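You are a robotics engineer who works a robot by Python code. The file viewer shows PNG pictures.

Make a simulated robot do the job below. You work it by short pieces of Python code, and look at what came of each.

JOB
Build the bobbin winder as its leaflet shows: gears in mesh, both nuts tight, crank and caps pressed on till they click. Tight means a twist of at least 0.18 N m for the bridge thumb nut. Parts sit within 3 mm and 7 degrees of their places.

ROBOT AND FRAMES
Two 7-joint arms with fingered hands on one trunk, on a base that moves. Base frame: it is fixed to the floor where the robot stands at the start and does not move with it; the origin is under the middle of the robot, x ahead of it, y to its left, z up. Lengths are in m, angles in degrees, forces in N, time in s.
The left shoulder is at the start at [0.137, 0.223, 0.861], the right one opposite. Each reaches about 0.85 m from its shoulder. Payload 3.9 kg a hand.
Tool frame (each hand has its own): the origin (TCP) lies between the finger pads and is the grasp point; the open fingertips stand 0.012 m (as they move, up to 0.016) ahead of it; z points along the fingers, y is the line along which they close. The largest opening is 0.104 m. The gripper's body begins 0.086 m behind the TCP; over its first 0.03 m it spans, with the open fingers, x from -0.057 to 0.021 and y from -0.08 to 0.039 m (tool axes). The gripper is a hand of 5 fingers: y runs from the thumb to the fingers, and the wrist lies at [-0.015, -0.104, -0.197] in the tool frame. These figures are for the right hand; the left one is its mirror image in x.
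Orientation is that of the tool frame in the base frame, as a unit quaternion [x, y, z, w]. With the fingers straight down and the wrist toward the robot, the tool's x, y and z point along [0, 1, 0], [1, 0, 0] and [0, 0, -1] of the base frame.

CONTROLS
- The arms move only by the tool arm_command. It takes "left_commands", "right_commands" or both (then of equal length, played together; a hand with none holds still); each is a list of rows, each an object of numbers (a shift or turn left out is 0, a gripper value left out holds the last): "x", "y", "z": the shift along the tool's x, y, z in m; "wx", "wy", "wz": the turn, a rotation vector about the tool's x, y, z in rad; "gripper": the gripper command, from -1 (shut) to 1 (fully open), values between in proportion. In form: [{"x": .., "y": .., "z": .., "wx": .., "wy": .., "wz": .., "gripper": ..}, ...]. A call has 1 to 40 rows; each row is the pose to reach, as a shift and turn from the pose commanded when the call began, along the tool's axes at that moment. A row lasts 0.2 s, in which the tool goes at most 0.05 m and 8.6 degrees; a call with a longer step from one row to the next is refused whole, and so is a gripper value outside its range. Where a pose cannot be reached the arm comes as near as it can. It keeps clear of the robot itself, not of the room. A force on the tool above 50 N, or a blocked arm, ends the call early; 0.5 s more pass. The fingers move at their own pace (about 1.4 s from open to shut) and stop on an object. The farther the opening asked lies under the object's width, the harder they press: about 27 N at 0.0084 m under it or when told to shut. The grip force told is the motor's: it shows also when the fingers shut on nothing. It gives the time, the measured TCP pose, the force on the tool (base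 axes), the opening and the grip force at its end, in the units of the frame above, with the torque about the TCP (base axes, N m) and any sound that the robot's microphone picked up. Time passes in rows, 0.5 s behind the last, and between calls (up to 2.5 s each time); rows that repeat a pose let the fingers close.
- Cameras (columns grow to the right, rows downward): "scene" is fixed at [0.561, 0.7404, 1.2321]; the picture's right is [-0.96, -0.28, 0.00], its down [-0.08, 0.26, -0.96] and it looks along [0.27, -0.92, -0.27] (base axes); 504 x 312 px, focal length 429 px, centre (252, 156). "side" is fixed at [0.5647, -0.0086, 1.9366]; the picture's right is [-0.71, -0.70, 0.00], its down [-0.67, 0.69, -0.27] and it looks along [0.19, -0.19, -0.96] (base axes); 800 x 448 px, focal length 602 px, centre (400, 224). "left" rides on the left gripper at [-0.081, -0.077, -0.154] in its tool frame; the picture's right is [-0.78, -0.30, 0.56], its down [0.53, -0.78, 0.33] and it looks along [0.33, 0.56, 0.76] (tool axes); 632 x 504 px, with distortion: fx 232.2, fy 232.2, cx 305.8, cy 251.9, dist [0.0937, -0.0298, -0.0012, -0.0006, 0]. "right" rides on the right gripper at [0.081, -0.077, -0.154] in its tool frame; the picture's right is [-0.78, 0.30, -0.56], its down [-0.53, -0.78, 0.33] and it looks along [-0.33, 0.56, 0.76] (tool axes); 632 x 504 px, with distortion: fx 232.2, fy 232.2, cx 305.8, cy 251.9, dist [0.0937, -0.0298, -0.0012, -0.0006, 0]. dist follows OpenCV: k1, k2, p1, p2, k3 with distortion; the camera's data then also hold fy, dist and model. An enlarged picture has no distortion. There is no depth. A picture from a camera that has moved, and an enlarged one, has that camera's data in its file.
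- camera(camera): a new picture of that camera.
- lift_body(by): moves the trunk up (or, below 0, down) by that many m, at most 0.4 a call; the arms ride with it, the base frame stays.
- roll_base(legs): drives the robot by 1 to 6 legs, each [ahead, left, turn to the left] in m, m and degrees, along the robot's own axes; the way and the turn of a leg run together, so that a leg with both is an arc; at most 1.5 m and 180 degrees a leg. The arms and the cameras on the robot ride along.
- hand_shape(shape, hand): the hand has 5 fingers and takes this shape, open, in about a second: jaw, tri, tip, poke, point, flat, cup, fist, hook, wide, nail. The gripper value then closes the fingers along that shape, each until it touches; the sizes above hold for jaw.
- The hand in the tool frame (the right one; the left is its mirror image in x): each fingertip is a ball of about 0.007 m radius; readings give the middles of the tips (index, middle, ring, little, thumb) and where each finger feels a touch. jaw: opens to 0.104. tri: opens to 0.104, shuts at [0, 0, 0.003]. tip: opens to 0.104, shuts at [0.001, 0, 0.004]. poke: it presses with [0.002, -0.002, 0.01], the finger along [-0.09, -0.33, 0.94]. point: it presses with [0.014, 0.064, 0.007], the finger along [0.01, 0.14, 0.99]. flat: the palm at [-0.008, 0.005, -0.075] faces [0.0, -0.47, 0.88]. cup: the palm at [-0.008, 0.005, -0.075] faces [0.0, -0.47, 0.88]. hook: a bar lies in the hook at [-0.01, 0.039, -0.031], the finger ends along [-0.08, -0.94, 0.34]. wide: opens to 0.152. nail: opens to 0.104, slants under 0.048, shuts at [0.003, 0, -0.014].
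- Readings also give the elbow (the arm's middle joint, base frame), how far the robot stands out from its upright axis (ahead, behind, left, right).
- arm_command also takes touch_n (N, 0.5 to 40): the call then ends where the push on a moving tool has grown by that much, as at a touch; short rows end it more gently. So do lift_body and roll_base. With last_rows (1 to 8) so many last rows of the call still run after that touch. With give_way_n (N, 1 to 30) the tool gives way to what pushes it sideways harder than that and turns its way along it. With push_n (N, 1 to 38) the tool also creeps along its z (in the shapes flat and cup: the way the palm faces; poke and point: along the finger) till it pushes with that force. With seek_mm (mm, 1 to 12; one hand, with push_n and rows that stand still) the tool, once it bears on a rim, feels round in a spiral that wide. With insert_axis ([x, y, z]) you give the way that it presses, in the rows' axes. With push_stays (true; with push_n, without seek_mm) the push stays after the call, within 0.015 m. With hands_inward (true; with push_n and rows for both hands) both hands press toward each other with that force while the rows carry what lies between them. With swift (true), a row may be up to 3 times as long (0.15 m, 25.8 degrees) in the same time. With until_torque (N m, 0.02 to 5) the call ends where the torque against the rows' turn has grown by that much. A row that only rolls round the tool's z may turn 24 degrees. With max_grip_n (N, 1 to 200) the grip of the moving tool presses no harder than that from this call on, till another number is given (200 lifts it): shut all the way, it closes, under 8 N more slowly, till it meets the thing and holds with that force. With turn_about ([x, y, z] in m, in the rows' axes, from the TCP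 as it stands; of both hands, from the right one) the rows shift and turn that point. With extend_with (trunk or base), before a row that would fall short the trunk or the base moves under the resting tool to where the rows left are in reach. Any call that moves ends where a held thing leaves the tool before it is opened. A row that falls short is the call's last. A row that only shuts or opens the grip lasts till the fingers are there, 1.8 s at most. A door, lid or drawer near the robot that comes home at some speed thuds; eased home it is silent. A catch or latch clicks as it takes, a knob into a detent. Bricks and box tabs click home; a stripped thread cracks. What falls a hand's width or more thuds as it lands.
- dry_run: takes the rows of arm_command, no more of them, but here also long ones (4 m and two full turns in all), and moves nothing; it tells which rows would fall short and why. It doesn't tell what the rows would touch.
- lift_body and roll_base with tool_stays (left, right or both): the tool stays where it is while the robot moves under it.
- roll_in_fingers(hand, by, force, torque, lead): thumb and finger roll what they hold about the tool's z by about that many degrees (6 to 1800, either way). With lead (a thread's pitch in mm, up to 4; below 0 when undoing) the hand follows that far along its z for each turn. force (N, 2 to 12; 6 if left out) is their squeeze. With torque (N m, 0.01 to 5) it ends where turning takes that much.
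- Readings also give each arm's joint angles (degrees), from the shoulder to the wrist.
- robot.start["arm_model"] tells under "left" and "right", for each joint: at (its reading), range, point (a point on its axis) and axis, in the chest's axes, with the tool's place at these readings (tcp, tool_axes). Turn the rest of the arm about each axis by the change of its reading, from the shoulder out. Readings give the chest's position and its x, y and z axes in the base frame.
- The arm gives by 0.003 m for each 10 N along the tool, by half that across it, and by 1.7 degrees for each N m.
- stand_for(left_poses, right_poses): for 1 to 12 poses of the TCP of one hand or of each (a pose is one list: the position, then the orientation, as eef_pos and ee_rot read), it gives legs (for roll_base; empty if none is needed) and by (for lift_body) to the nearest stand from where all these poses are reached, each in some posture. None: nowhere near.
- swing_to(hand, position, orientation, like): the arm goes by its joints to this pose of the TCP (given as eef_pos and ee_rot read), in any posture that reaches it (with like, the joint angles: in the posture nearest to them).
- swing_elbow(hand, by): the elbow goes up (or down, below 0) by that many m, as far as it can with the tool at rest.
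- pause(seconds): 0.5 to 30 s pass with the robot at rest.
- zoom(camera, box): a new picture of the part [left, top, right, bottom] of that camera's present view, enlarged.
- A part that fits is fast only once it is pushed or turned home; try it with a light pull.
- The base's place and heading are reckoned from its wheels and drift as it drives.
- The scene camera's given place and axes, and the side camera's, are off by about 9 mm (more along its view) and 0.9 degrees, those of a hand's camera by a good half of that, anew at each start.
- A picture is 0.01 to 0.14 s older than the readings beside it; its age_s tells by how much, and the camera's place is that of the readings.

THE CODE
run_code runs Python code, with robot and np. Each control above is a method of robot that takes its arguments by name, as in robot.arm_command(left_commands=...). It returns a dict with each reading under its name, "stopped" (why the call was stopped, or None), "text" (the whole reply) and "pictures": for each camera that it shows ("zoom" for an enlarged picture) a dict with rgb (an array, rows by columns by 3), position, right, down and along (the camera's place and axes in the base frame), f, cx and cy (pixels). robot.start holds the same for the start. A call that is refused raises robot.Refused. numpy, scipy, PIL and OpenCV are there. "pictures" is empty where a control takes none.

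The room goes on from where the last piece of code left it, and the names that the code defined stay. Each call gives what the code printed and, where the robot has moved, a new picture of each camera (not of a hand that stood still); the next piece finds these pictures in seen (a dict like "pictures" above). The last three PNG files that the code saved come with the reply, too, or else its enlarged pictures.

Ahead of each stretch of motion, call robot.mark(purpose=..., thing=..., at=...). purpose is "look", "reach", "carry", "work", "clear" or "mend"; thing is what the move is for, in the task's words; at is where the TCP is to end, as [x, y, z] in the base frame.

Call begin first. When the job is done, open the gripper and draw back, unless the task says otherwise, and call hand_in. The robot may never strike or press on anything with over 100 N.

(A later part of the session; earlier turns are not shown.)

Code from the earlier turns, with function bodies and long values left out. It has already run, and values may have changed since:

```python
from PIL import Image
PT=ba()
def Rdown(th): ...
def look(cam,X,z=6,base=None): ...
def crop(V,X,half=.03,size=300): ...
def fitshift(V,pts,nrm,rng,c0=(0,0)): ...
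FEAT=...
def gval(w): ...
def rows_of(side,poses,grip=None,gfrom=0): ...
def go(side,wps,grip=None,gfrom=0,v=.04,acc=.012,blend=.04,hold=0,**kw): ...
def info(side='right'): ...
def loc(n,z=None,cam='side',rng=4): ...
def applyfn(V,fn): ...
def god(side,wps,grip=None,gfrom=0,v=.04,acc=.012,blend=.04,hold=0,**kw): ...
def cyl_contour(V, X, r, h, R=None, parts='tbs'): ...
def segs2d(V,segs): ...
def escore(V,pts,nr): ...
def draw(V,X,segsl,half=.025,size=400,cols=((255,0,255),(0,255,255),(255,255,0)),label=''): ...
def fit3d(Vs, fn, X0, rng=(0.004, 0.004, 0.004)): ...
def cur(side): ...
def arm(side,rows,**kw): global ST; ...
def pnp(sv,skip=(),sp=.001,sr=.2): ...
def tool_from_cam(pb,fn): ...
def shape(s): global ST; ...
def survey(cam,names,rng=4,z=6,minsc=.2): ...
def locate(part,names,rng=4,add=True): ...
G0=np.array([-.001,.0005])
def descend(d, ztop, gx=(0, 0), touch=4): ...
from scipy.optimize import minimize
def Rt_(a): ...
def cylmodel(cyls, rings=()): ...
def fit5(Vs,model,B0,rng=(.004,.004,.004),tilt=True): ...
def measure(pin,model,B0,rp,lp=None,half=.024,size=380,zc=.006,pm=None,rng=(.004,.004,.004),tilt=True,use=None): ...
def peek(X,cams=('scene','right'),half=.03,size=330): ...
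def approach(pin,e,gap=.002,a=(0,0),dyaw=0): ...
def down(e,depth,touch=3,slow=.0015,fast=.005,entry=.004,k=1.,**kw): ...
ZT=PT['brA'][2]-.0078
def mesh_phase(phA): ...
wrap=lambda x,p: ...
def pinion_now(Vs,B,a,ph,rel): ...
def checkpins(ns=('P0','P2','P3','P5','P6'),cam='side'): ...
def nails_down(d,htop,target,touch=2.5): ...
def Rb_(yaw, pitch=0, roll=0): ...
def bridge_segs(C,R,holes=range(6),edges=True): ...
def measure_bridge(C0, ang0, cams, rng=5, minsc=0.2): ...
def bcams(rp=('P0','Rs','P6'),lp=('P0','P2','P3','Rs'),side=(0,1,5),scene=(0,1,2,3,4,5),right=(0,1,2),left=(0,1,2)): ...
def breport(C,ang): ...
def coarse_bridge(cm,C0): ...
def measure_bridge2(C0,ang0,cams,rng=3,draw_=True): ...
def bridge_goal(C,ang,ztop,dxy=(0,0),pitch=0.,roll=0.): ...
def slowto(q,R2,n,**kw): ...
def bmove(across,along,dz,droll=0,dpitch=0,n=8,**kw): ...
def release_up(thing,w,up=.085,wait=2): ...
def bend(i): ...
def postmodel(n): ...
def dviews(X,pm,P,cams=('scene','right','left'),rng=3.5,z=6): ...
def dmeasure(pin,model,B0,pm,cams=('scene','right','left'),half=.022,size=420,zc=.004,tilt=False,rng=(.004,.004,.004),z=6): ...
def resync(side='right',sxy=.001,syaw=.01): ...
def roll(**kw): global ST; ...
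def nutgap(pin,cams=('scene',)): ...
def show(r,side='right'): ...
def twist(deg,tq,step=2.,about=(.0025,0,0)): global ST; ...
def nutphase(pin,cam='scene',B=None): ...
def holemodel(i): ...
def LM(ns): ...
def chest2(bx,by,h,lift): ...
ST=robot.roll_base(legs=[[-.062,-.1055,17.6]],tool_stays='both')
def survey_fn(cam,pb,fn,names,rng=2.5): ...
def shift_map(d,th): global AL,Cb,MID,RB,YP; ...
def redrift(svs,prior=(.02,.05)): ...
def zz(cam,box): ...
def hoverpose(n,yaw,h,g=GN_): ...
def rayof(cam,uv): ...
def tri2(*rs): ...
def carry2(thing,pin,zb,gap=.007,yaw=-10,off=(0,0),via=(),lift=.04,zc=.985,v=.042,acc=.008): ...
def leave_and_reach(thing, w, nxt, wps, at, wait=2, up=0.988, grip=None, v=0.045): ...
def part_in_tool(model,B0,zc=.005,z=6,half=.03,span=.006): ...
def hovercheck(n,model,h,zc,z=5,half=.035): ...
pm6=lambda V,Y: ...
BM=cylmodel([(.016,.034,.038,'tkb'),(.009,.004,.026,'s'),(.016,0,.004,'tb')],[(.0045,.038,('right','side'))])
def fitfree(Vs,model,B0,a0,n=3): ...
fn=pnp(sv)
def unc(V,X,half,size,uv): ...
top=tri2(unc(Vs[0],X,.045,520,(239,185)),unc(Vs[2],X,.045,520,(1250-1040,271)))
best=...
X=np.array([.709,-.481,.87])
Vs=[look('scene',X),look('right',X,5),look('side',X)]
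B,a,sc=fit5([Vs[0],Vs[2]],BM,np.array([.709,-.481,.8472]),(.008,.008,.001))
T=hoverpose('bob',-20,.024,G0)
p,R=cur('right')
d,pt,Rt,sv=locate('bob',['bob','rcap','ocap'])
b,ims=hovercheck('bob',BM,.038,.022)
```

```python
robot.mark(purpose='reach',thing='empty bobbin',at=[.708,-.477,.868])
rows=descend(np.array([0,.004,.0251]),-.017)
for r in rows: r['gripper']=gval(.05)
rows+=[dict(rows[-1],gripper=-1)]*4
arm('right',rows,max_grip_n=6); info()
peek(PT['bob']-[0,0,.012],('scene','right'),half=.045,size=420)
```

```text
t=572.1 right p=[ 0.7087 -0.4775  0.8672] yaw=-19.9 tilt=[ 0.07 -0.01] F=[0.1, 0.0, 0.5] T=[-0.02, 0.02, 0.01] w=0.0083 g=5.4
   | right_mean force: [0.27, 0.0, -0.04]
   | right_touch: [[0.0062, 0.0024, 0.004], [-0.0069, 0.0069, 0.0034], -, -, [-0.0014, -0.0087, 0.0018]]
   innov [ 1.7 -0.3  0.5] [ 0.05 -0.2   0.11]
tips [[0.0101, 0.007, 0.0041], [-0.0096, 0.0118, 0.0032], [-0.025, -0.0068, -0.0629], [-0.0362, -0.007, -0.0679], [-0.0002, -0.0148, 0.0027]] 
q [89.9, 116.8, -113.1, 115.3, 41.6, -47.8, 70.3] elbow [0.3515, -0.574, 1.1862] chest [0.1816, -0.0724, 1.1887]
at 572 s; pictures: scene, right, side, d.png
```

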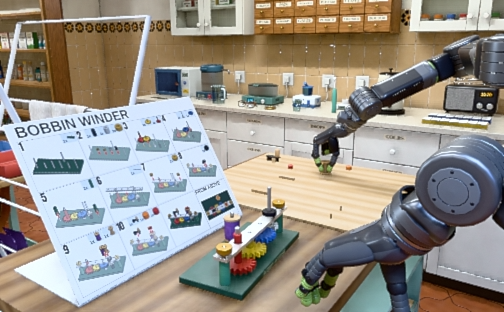

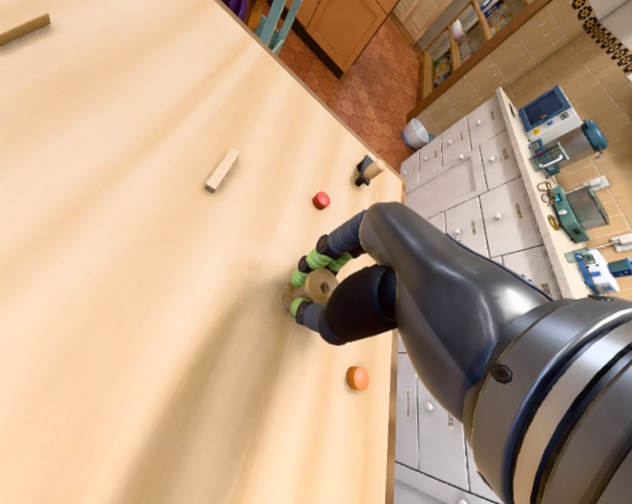

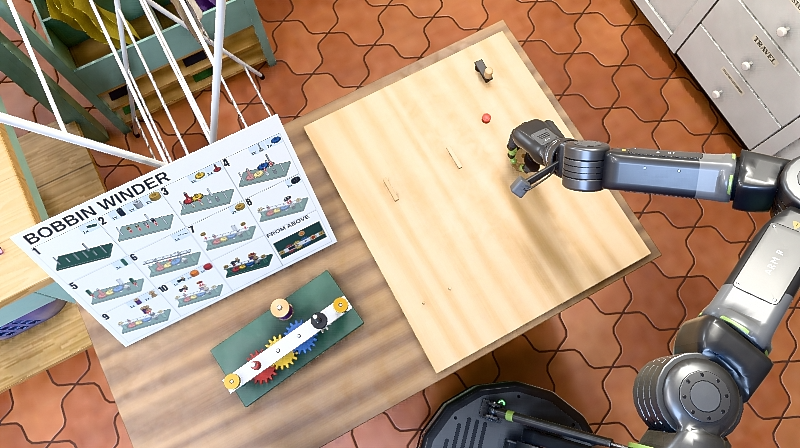

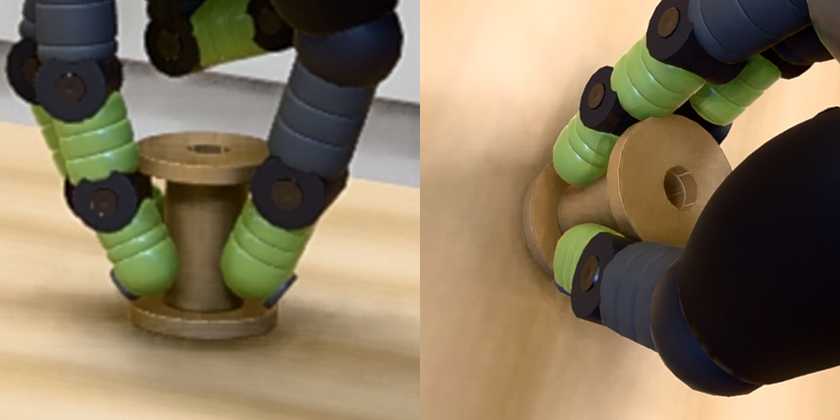

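```python
X=PT['bob']-[0,0,.015]; sv=survey('right',['rcap','ocap']); fn=pnp(sv); pt,Rt=tool_from_cam(sv[0],fn)
Vs=[look('scene',X),look('right',X,5,sv[0])]; applyfn(Vs[1],fn)
BM2=cylmodel([(.016,.034,.038,'tkb'),(.016,0,.004,'tb')],[(.0045,.038,('right','side'))])
best=None
for ax in (-.05,0,.05):
  for ay in (0,-.08,-.16):
    a0=np.array([ax,ay]); B0=pt+Rt@np.array([-.0015,-.0005,.003])-Rt_(a0)[:,2]*.016; r_=fitfree(Vs,BM2,B0,a0,1)
    if best is None or r_[2]>best[2]: best=r_
B,a,sc=fitfree(Vs,BM2,best[0],best[1],4); print('bottom',B,np.degrees(a),sc,'in tool',Rt.T@(B-pt),'axis in tool',Rt.T@Rt_(a)[:,2],'tool-cmd',pt-cur('right')[0])
Image.fromarray(np.hstack([draw(V,X,[BM2(V,B,a)],.04,560) for V in Vs])).save('d.png')
```

```text
pnp [ 0.69 -0.3  -0.11  0.06  0.12  0.02] {'rcap': 0.1}
bottom [ 0.7113 -0.4807  0.8475] [-0.941  -2.4888] 0.201749955951193 in tool [-0.0027  0.0012  0.0208] axis in tool [-0.0471  0.0046 -0.9989] tool-cmd [ 0.0022 -0.0002  0.0011]
at 572 s; pictures: d.png
```

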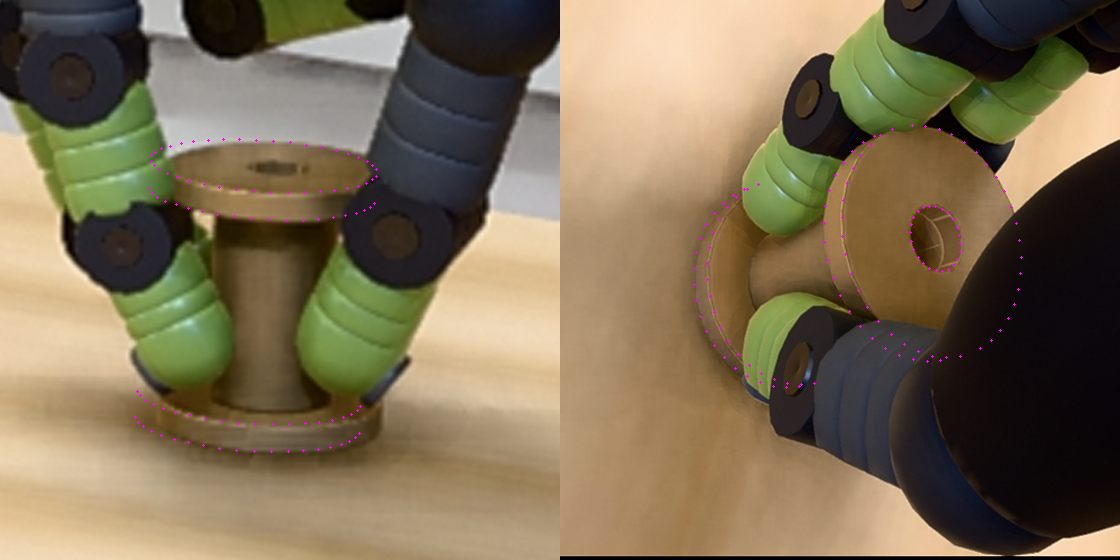

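```python
B0=carry2('empty bobbin','W',.0208,yaw=0,off=(-.0025,.0008),via=[([.735,-.15,1.008],Rdown(-5))],lift=.045,zc=1.008,acc=.01)
if not ST['stopped']:
    e,a,Vs=measure('W',BM2,B0,LM(['P0','P2','P3']),None,zc=.02,half=.038,size=560,rng=(.006,.006,.004))
```

```text
t=576.7 right p=[0.7509 0.0029 0.9901] yaw=-0.0 tilt=[-0.01 -0.02] F=[-0.5, -0.6, -0.3] T=[-0.01, 0.0, -0.01] w=0.0066 g=6.1
   | right_touch: [[0.0049, 0.0038, 0.0041], [-0.0069, 0.0078, 0.0039], -, -, [0.0003, -0.0087, 0.0015]]
   innov [ 1.7 -0.6 -1.3] [-0.08  0.08  0.08]
q [94.5, 44.2, -92.9, 109.0, 54.5, -91.0, 93.7] elbow [0.6437, -0.3152, 1.1954] tips [0.0101, 0.007, 0.0041] [0.0013, -0.0139, 0.0033]
right pnp [-0.53  0.4  -0.72 -0.03 -0.09 -0.05] {'P0': 0.1, 'P2': 0.3, 'P3': 0.3}
bottom rel pin mm [-1.24 -0.22  7.54] lean deg [ 1.  -1.5] score 0.24
tool by cam - cmd [ 1.1  1.1 -0.8] bottom in tool [-0.0025 -0.      0.0192]
at 577 s; pictures: scene, right, side, d.png
```

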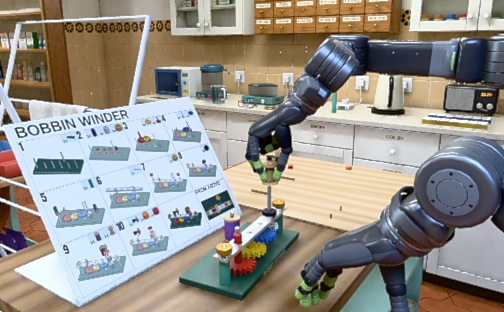

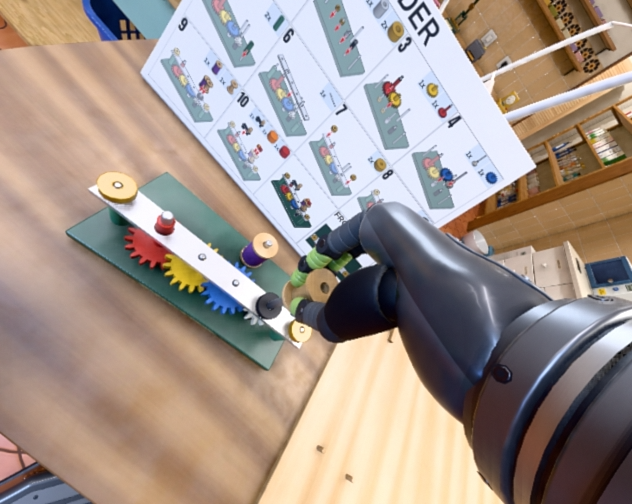

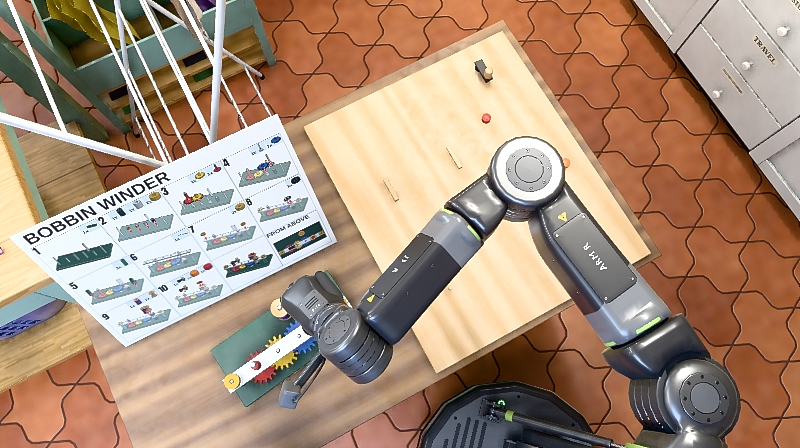

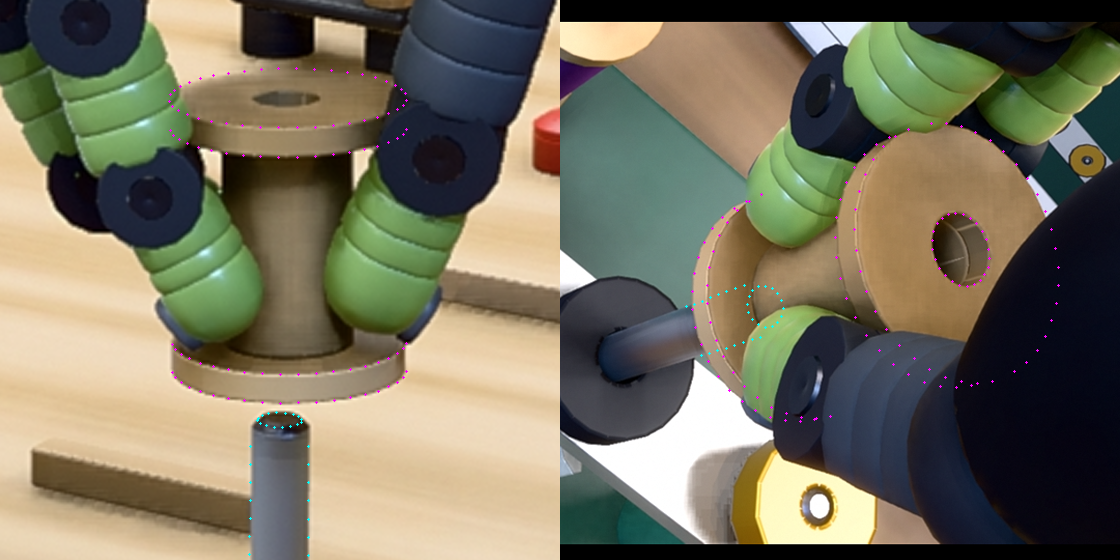

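```python
B0=approach('W',e,gap=.0025,a=a)
e,a,Vs=measure('W',BM2,B0,LM(['P0','P2','P3']),None,zc=.02,half=.038,size=560)
if np.linalg.norm(e[:2])<.0011:
    dz=down(e,PT['W'][2]-.915+.0005,touch=2.5,k=.8,fast=.007)
    e2,a2,Vs=measure('W',BM2,PT['W']-[0,0,dz],LM(['P0','P2','P3']),None,zc=.02-dz,half=.038,size=560)
```

```text
t=577.6 right p=[0.7519 0.0035 0.9849] yaw=-0.0 tilt=[ 1.   -1.52] F=[-0.1, 0.5, -0.5] T=[-0.01, -0.01, 0.01] w=0.0066 g=6.0
   | right_touch: [[0.0052, 0.0043, 0.004], [-0.0071, 0.0068, 0.0037], -, -, [0.0002, -0.0081, 0.0019]]
   innov [ 0.8 -1.3 -0.3] [-0.28  0.03  0.02]
right pnp [-0.71  0.39  0.02 -0.08 -0.05 -0.04] {'P0': 0.3, 'P2': 1.5, 'P3': 0.7}
bottom rel pin mm [ 0.04 -1.36  3.37] lean deg [ 0.2 -0.3] score 0.24
tool by cam - cmd [0.7 0.  0.8] bottom in tool [-0.0027  0.0002  0.0198]
at 578 s; pictures: scene, right, side, d.png
```

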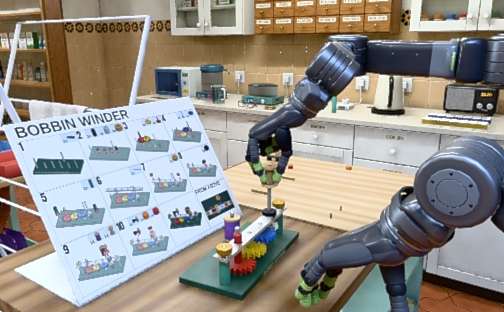

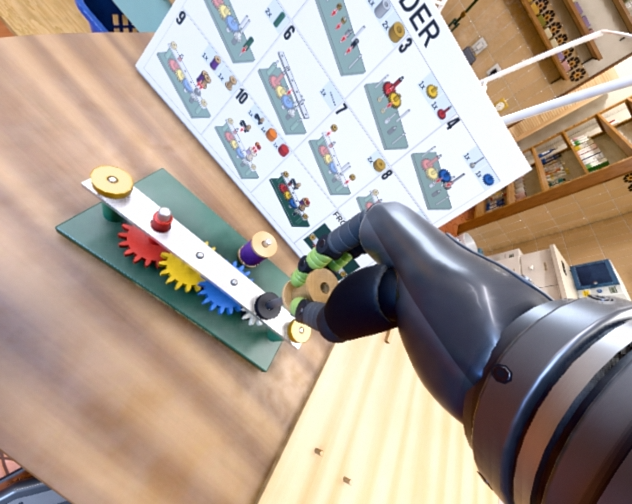

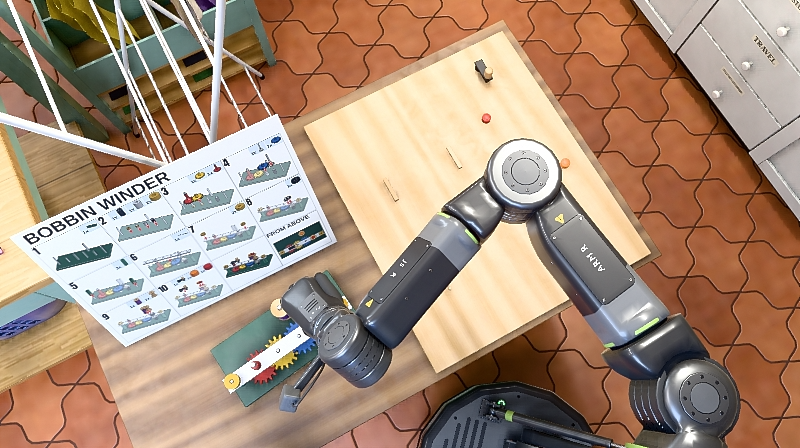

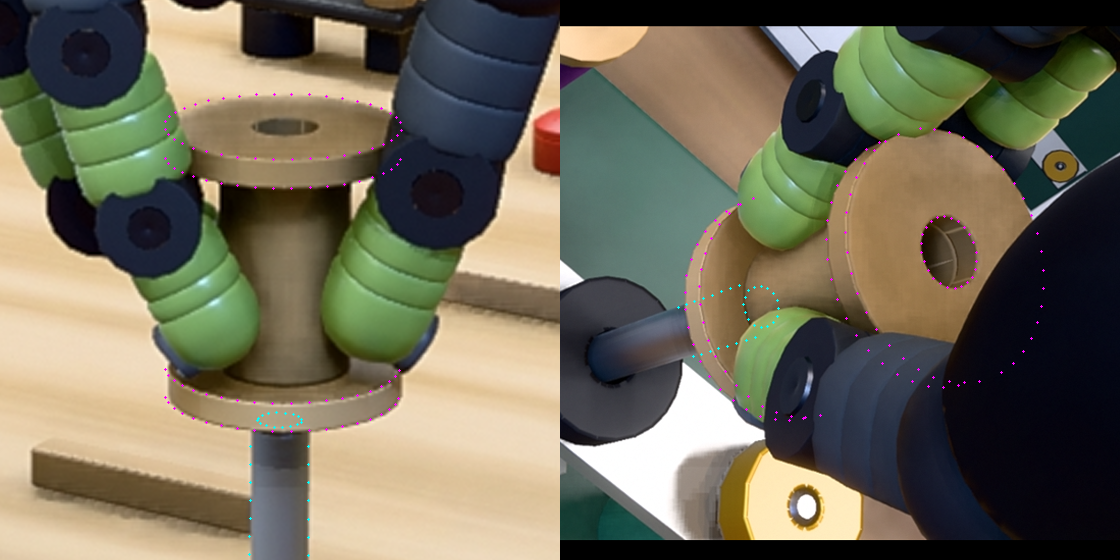

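```python
e=np.array([-.0003,-.0013,e[2]])
dz=down(e,PT['W'][2]-.915+.0005,touch=2.5,k=1.,fast=.007)
e2,a2,Vs=measure('W',BM2,PT['W']-[0,0,dz],LM(['P0','P2','P3']),None,zc=.02-dz,half=.038,size=560)
```

```text
t=581.0 right p=[0.7525 0.0049 0.9335] yaw=-0.0 tilt=[ 0.99 -1.52] F=[1.6, -0.1, 0.8] T=[-0.01, -0.02, -0.05] w=0.0066 g=6.0
   | right_touch: [[0.0046, 0.0038, 0.0044], [-0.0068, 0.0071, 0.0027], -, -, [0.0, -0.009, 0.003]]
   innov [1.5 0.2 0.2] [-0.19  0.11  0.03]
   depth on pin mm 48.1
right pnp [-0.63 -0.14 -0.92 -0.02 -0.08  0.17] {'P0': 0.3, 'P2': 4.2, 'P3': 1.2}
bottom rel pin mm [ -1.19   1.08 -47.46] lean deg [-0.4  0.2] score 0.245
tool by cam - cmd [-0.6  1.2  0.5] bottom in tool [-0.0028 -0.0003  0.0189]
at 581 s; pictures: scene, right, side, d.png
```

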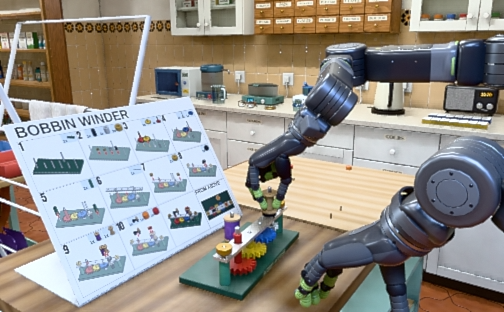

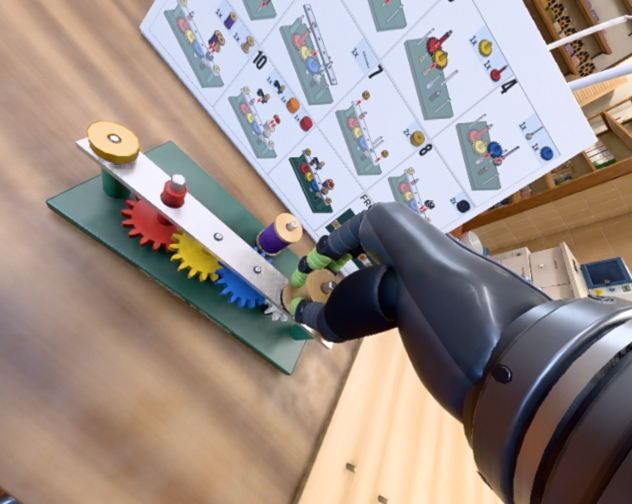

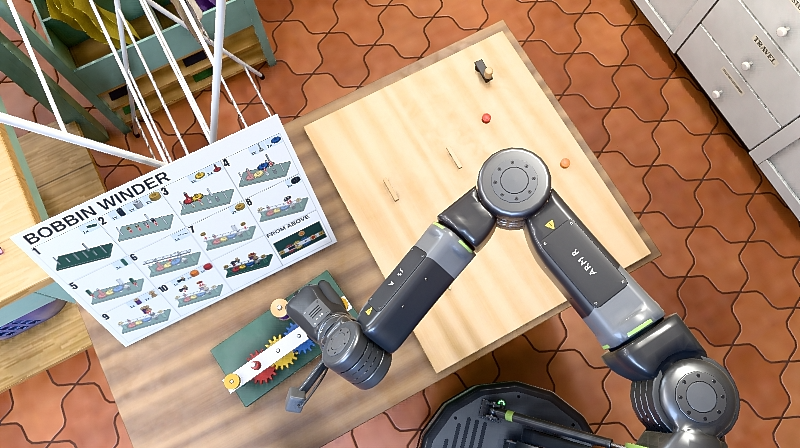

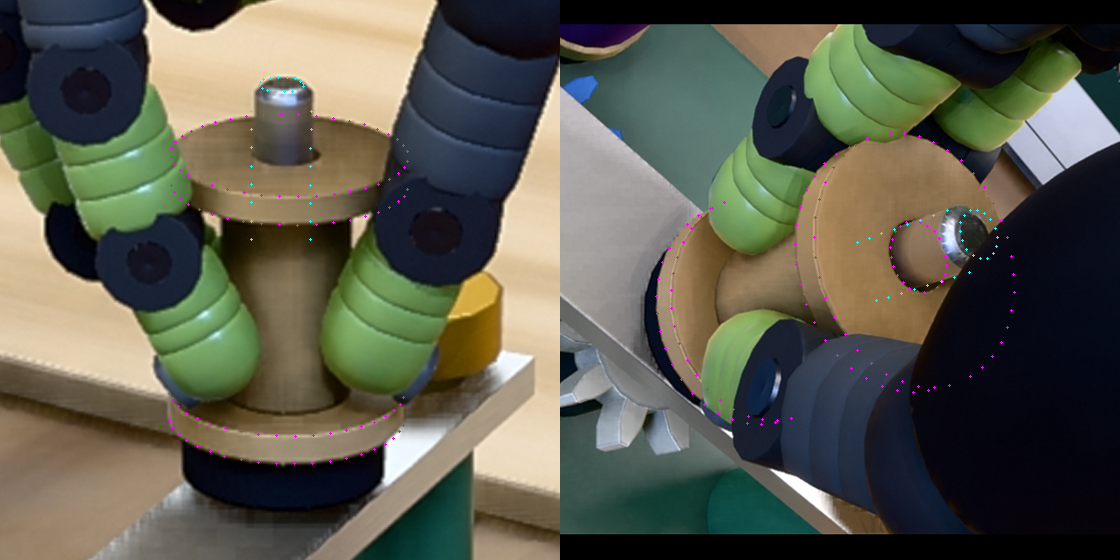

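```python
p,R=cur('right'); robot.mark(purpose='clear',thing='empty bobbin',at=[float(p[0]),float(p[1]),.995])
zs=[0,0,.005,.017,.035,.052,.995-p[2]]
arm('right',rows_of('right',[(p+[0,0,z],R) for z in zs],.05))
if not ST['stopped']:
    T=hoverpose('ocap',-25,.009); robot.mark(purpose='reach',thing='orange cap',at=[float(v) for v in T-[0,0,.027]])
    shape('nail')
    god('right',[([.735,-.11,.992],Rdown(-6)),(T+[.003,.02,.05],Rdown(-25)),(T,None)],grip=.031,v=.045,blend=.05); info()
X=PT['ocap']-[0,0,.006]; Vs=[look('scene',X),look('right',X),look('side',PT['rcap']),look('scene',PT['rcap'])]
Image.fromarray(np.hstack([crop(V,Y,.02,400)[0] for V,Y in zip(Vs,[X,X,PT['rcap']-[0,0,.006],PT['rcap']-[0,0,.006]])])).save('d.png')
```

```text
t=584.1 right p=[0.7521 0.0048 0.9951] yaw=-0.0 tilt=[ 1.   -1.52] F=[-0.7, -0.3, 0.1] T=[-0.02, -0.03, 0.01] w=0.0499 g=0.0
   innov [-2.7 -0.3  0.8] [-0.18  0.1   0.05]
shape nail None
t=589.6 right p=[ 0.6457 -0.5427  0.8683] yaw=-25.0 tilt=[-0.01 -0.02] F=[-0.3, 0.5, -0.5] T=[0.0, 0.04, -0.02] w=0.0313 g=0.1
   innov [1.7 1.1 2.2] [0.25 0.03 0.09]
tips [[0.002, 0.0219, -0.0147], [-0.0091, -0.0039, -0.0473], [-0.0252, -0.0074, -0.0552], [-0.036, -0.0079, -0.0606], [0.002, -0.0241, -0.0151]] 
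q [88.7, 130.7, -112.0, 117.0, 45.2, -43.8, 62.4] elbow [0.2739, -0.5715, 1.1884] chest [0.1809, -0.0727, 1.1837]
at 590 s; pictures: scene, right, side, d.png
```

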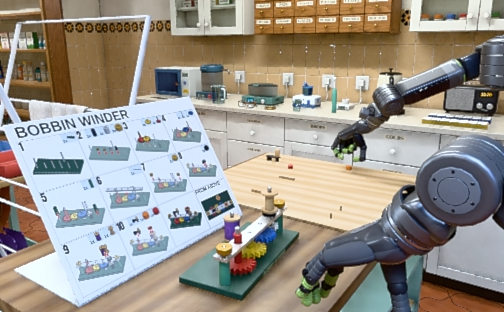

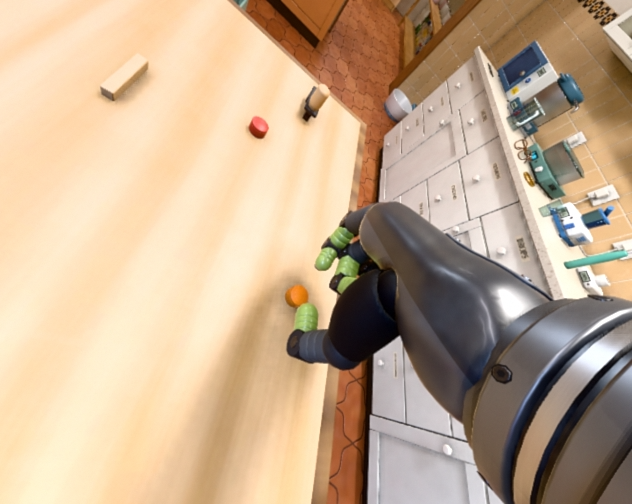

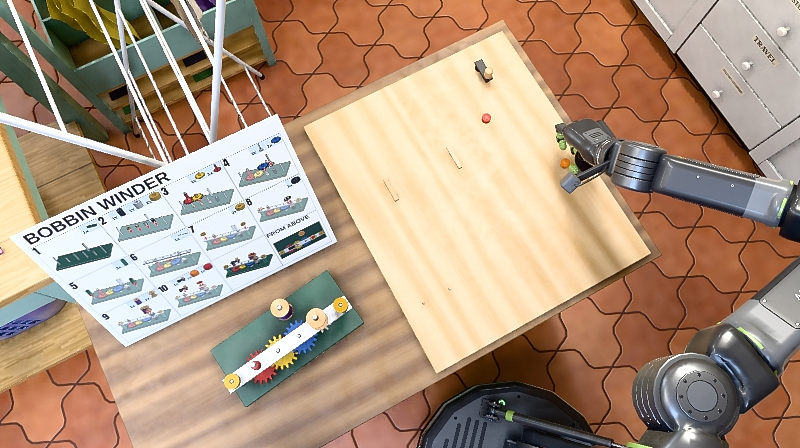

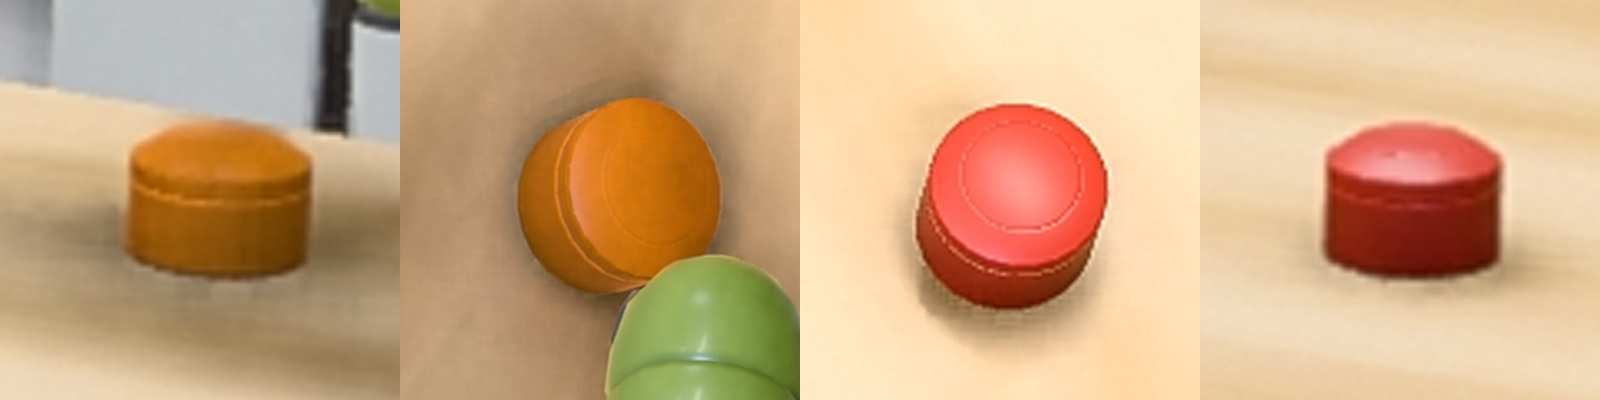

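```python
def CM(V,B,a=(0,0)):
    R=Rt_(a); S=cyl_contour(V,B+R[:,2]*.0095,.009,.0095,R,'tbs' if V.cam in('scene','left') else 'tkbs')
    S+=cyl_contour(V,B+R[:,2]*.0076,.009,.001,R,'t')
    return S
FEAT['rcap']=FEAT['ocap']=[(.009,0)]
for n in ('rcap','ocap'):
    V=look('side',PT[n]); Bc,sc=fit3d([V],CM,np.r_[PT[n][:2],ZT],(.003,.003,0)); print(n,Bc,Bc-PT[n],sc); PT[n]=Bc+[0,0,.0095]
b,ims=hovercheck('ocap',CM,.0095,.005,z=6,half=.02)
d,pt,Rt,sv=locate('ocap',['ocap','rcap'])
V=look('side',PT['ocap']); ims.append(draw(V,PT['ocap'],[CM(V,PT['ocap']-[0,0,.0095])],.02,420))
Image.fromarray(np.hstack(ims)).save('d.png')
```

```text
rcap [ 0.8186 -0.5035  0.847 ] [-0.001  -0.0009 -0.0119] 0.3436610824536033
ocap [ 0.6459 -0.5405  0.847 ] [-0.0016 -0.001  -0.0119] 0.26329046304082143
bottom in tool [-0.0021  0.001   0.0258] depth step 2 score 0.234
pnp [-0.93  1.45  0.07 -0.23 -0.13 -0.05] {'ocap': 0.1, 'rcap': 0.1}
tool by cam [ 0.6468 -0.5404  0.8697] [-0.32  0.34] minus cmd mm [1.  2.3 1.4] | part in tool [-0.0005 -0.0007  0.0132]
at 590 s; pictures: d.png
```

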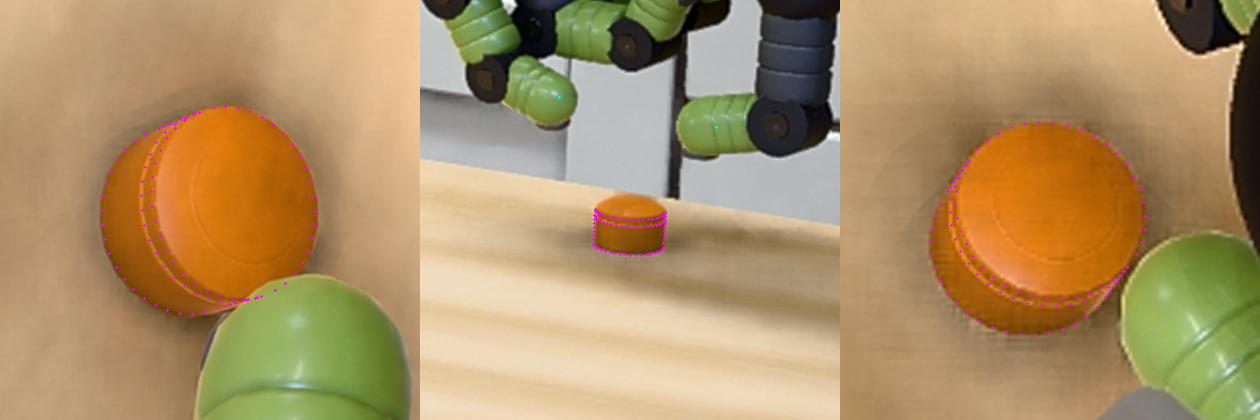

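```python
nails_down(np.array([-.0008,-.0004,.0232-.0095]),.0095,(.0028,-.0008),touch=2); info()
def in_tool_at(model,zb,guess=(.0025,-.0005),zc=.005,half=.02,rng=5):
    # part's bottom centre in the tool frame, its depth zb being known
    pb=robot.camera(camera='right')['pictures']['right']; pt,Rt=tool_from_cam(pb,np.zeros(6)); B=pt+Rt@np.r_[guess,zb]
    V=look('right',B+[0,0,zc],6,pb); applyfn(V,np.zeros(6)); pts,nr=segs2d(V,model(V,B)); s,sc=fitshift(V,pts,nr,min(45,rng/V.mm(B))); B=V.onz(*(V.proj(B)+s),B[2])
    print('bottom in tool',(Rt.T@(B-pt)).round(4),round(float(sc),3)); return Rt.T@(B-pt),draw(V,B+[0,0,zc],[model(V,B)],half=half,size=480)
b,im=in_tool_at(CM,-.0062,half=.028)
Image.fromarray(np.hstack([im,crop(look('scene',PT['ocap']),PT['ocap'],.035,480)[0],crop(look('side',PT['ocap']),PT['ocap'],.035,480)[0]])).save('d.png')
```

```text
t=591.7 right p=[ 0.6444 -0.5463  0.8406] yaw=-25.0 tilt=[-0.02 -0.02] F=[0.8, 0.2, 2.1] T=[-0.04, -0.02, 0.01] w=0.0313 g=0.1
   | right_touch: [[0.0062, 0.0192, -0.0071], -, -, -, -]
   | stopped in row 8 (right hand): the force on the tool changed by as much as was asked
   innov [-0.9 -1.5  0. ] [0.28 0.02 0.06]
tips [[0.0021, 0.0235, -0.014], [-0.0091, -0.0039, -0.0473], [-0.0252, -0.0074, -0.0552], [-0.036, -0.0079, -0.0606], [0.002, -0.0241, -0.0151]] 
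q [93.5, 129.9, -119.8, 113.8, 40.0, -41.3, 64.0] elbow [0.2774, -0.5718, 1.1743] chest [0.1805, -0.0721, 1.189]
bottom in tool [ 0.0047 -0.0002 -0.0062] 0.249
at 592 s; pictures: scene, right, side, d.png
```

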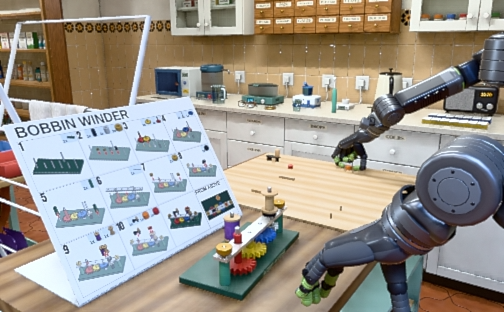

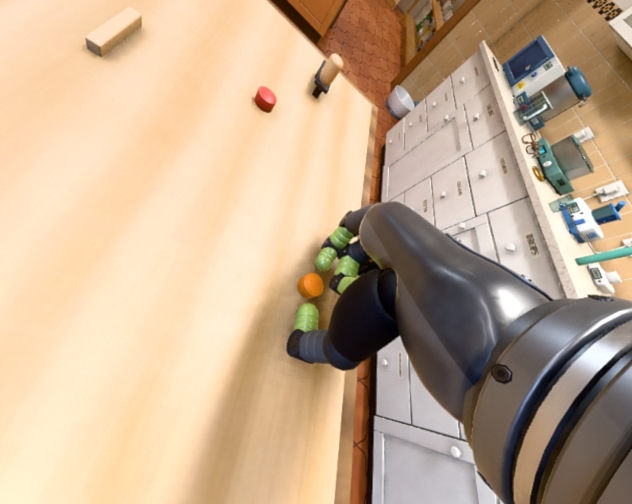

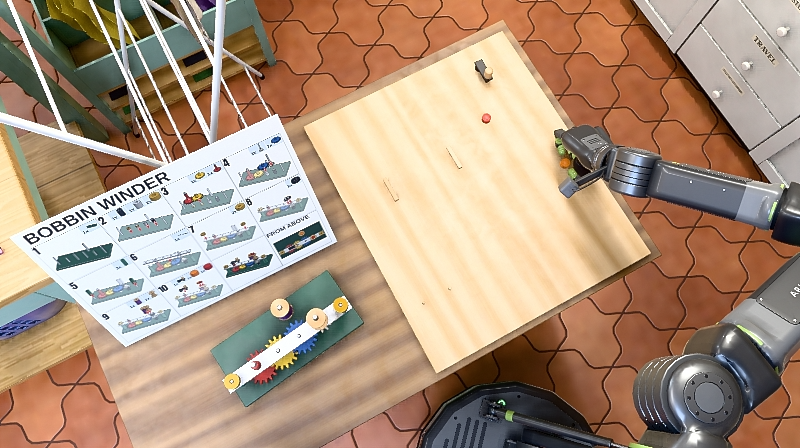

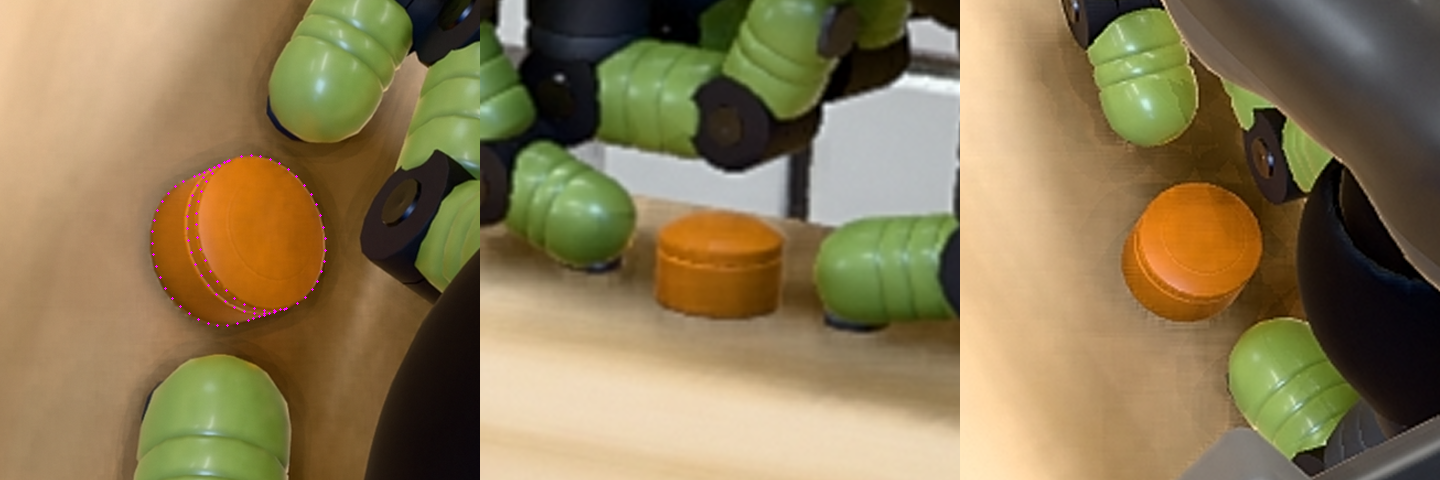

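```python
arm('right',[dict(x=.001,gripper=gval(.0313))]+[dict(x=.001,gripper=-1)]*4,max_grip_n=6,push_n=1.5); info()
b,im=in_tool_at(CM,-.0062,half=.028)
Image.fromarray(np.hstack([im,crop(look('scene',PT['ocap']),PT['ocap'],.035,480)[0],crop(look('side',PT['ocap']),PT['ocap'],.035,480)[0]])).save('d.png')
```

```text
t=593.8 right p=[ 0.645  -0.5453  0.8414] yaw=-25.0 tilt=[-0.01 -0.  ] F=[-0.7, -0.7, 0.1] T=[0.03, 0.02, 0.01] w=0.0137 g=3.1
   | right_mean force: [0.07, -0.46, 0.68]
   | right_touch: [[0.005, 0.0082, -0.0142], -, -, -, [0.0049, -0.0101, -0.017]]
   innov [0.7 1.  0.8] [0.27 0.01 0.06]
tips [[0.0032, 0.0123, -0.0137], [-0.0095, -0.0043, -0.0526], [-0.0256, -0.0074, -0.061], [-0.0361, -0.0066, -0.0659], [0.0026, -0.0153, -0.0158]] 
q [93.6, 129.8, -119.8, 114.0, 39.9, -41.6, 64.2] elbow [0.2774, -0.5718, 1.1743] chest [0.1807, -0.0723, 1.189]
bottom in tool [ 0.0056  0.0002 -0.0062] 0.217
at 594 s; pictures: scene, right, side, d.png
```

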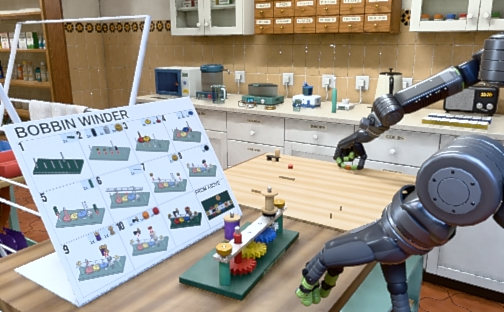

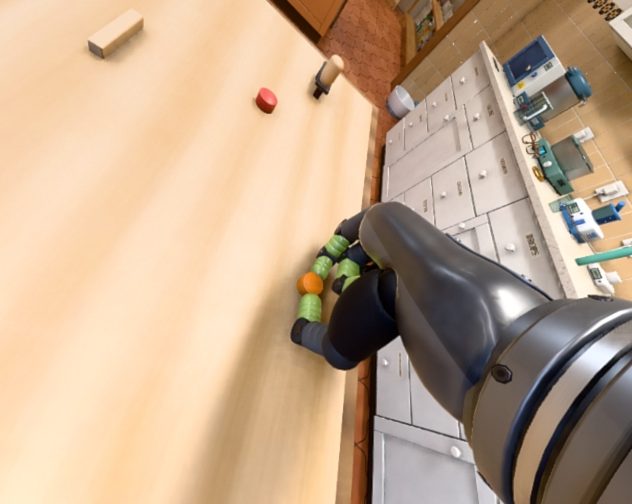

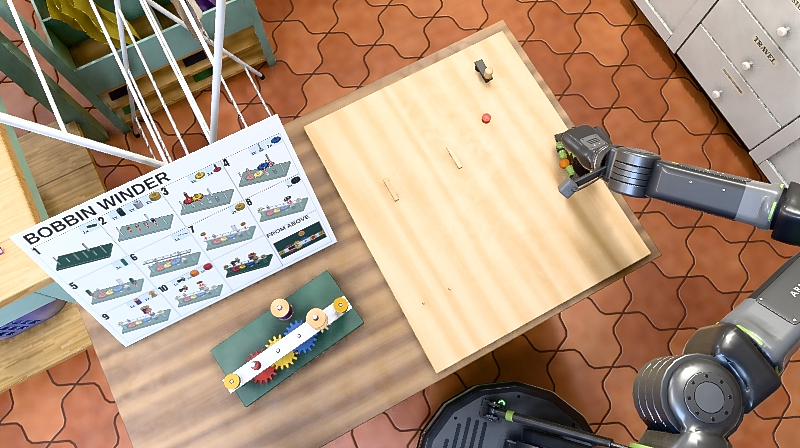

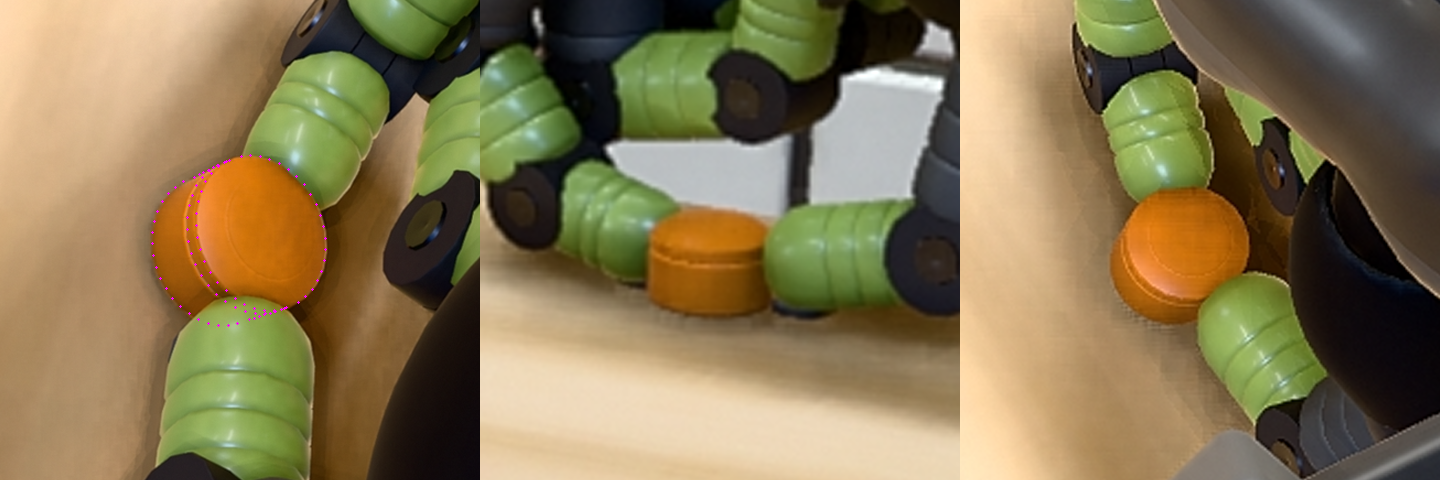

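```python
b,im=in_tool_at(CM,-.0062,guess=(.005,0),half=.028)
Image.fromarray(np.hstack([im,crop(look('scene',PT['ocap']),PT['ocap'],.035,480)[0],crop(look('side',PT['ocap']),PT['ocap'],.035,480)[0]])).save('d.png')
```

```text
bottom in tool [ 0.0055  0.0003 -0.0062] 0.223
at 594 s; pictures: d.png
```

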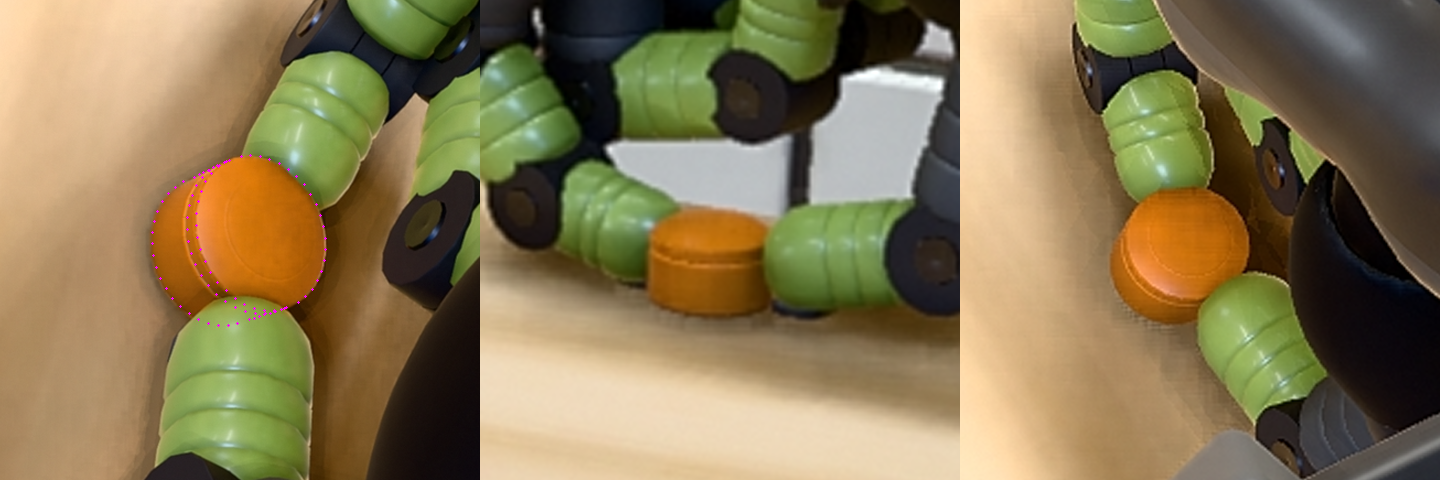

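```python
resync()
robot.mark(purpose='carry',thing='orange cap',at=[float(v) for v in PT['P6']])
arm('right',[dict(z=-z,gripper=-1) for z in (.001,.003,.007,.012)],max_grip_n=6); info()
b,im=in_tool_at(CM,-.0058,guess=(.005,0),half=.028)
X=PT['ocap']+[0,0,.01]
Image.fromarray(np.hstack([im,crop(look('scene',X),X,.035,480)[0],crop(look('side',X),X,.035,480)[0]])).save('d.png')
```

```text
t=595.0 right p=[ 0.6454 -0.5452  0.8531] yaw=-24.9 tilt=[-0.02  0.02] F=[0.5, -0.5, -0.6] T=[0.0, 0.01, -0.01] w=0.0137 g=3.5
   | right_touch: [[0.0053, 0.008, -0.0145], -, -, -, [0.0045, -0.0099, -0.0155]]
   innov [ 0.4 -1.2 -0.6] [0.24 0.01 0.01]
tips [[0.0032, 0.0123, -0.0137], [-0.0095, -0.0043, -0.0526], [-0.0248, -0.0063, -0.0608], [-0.0361, -0.007, -0.067], [0.0026, -0.0153, -0.0158]] 
q [92.0, 130.2, -117.2, 114.8, 41.9, -42.1, 63.2] elbow [0.2773, -0.5734, 1.1791] chest [0.1807, -0.0722, 1.189]
bottom in tool [ 0.0054  0.0004 -0.0058] 0.217
at 595 s; pictures: scene, right, side, d.png
```

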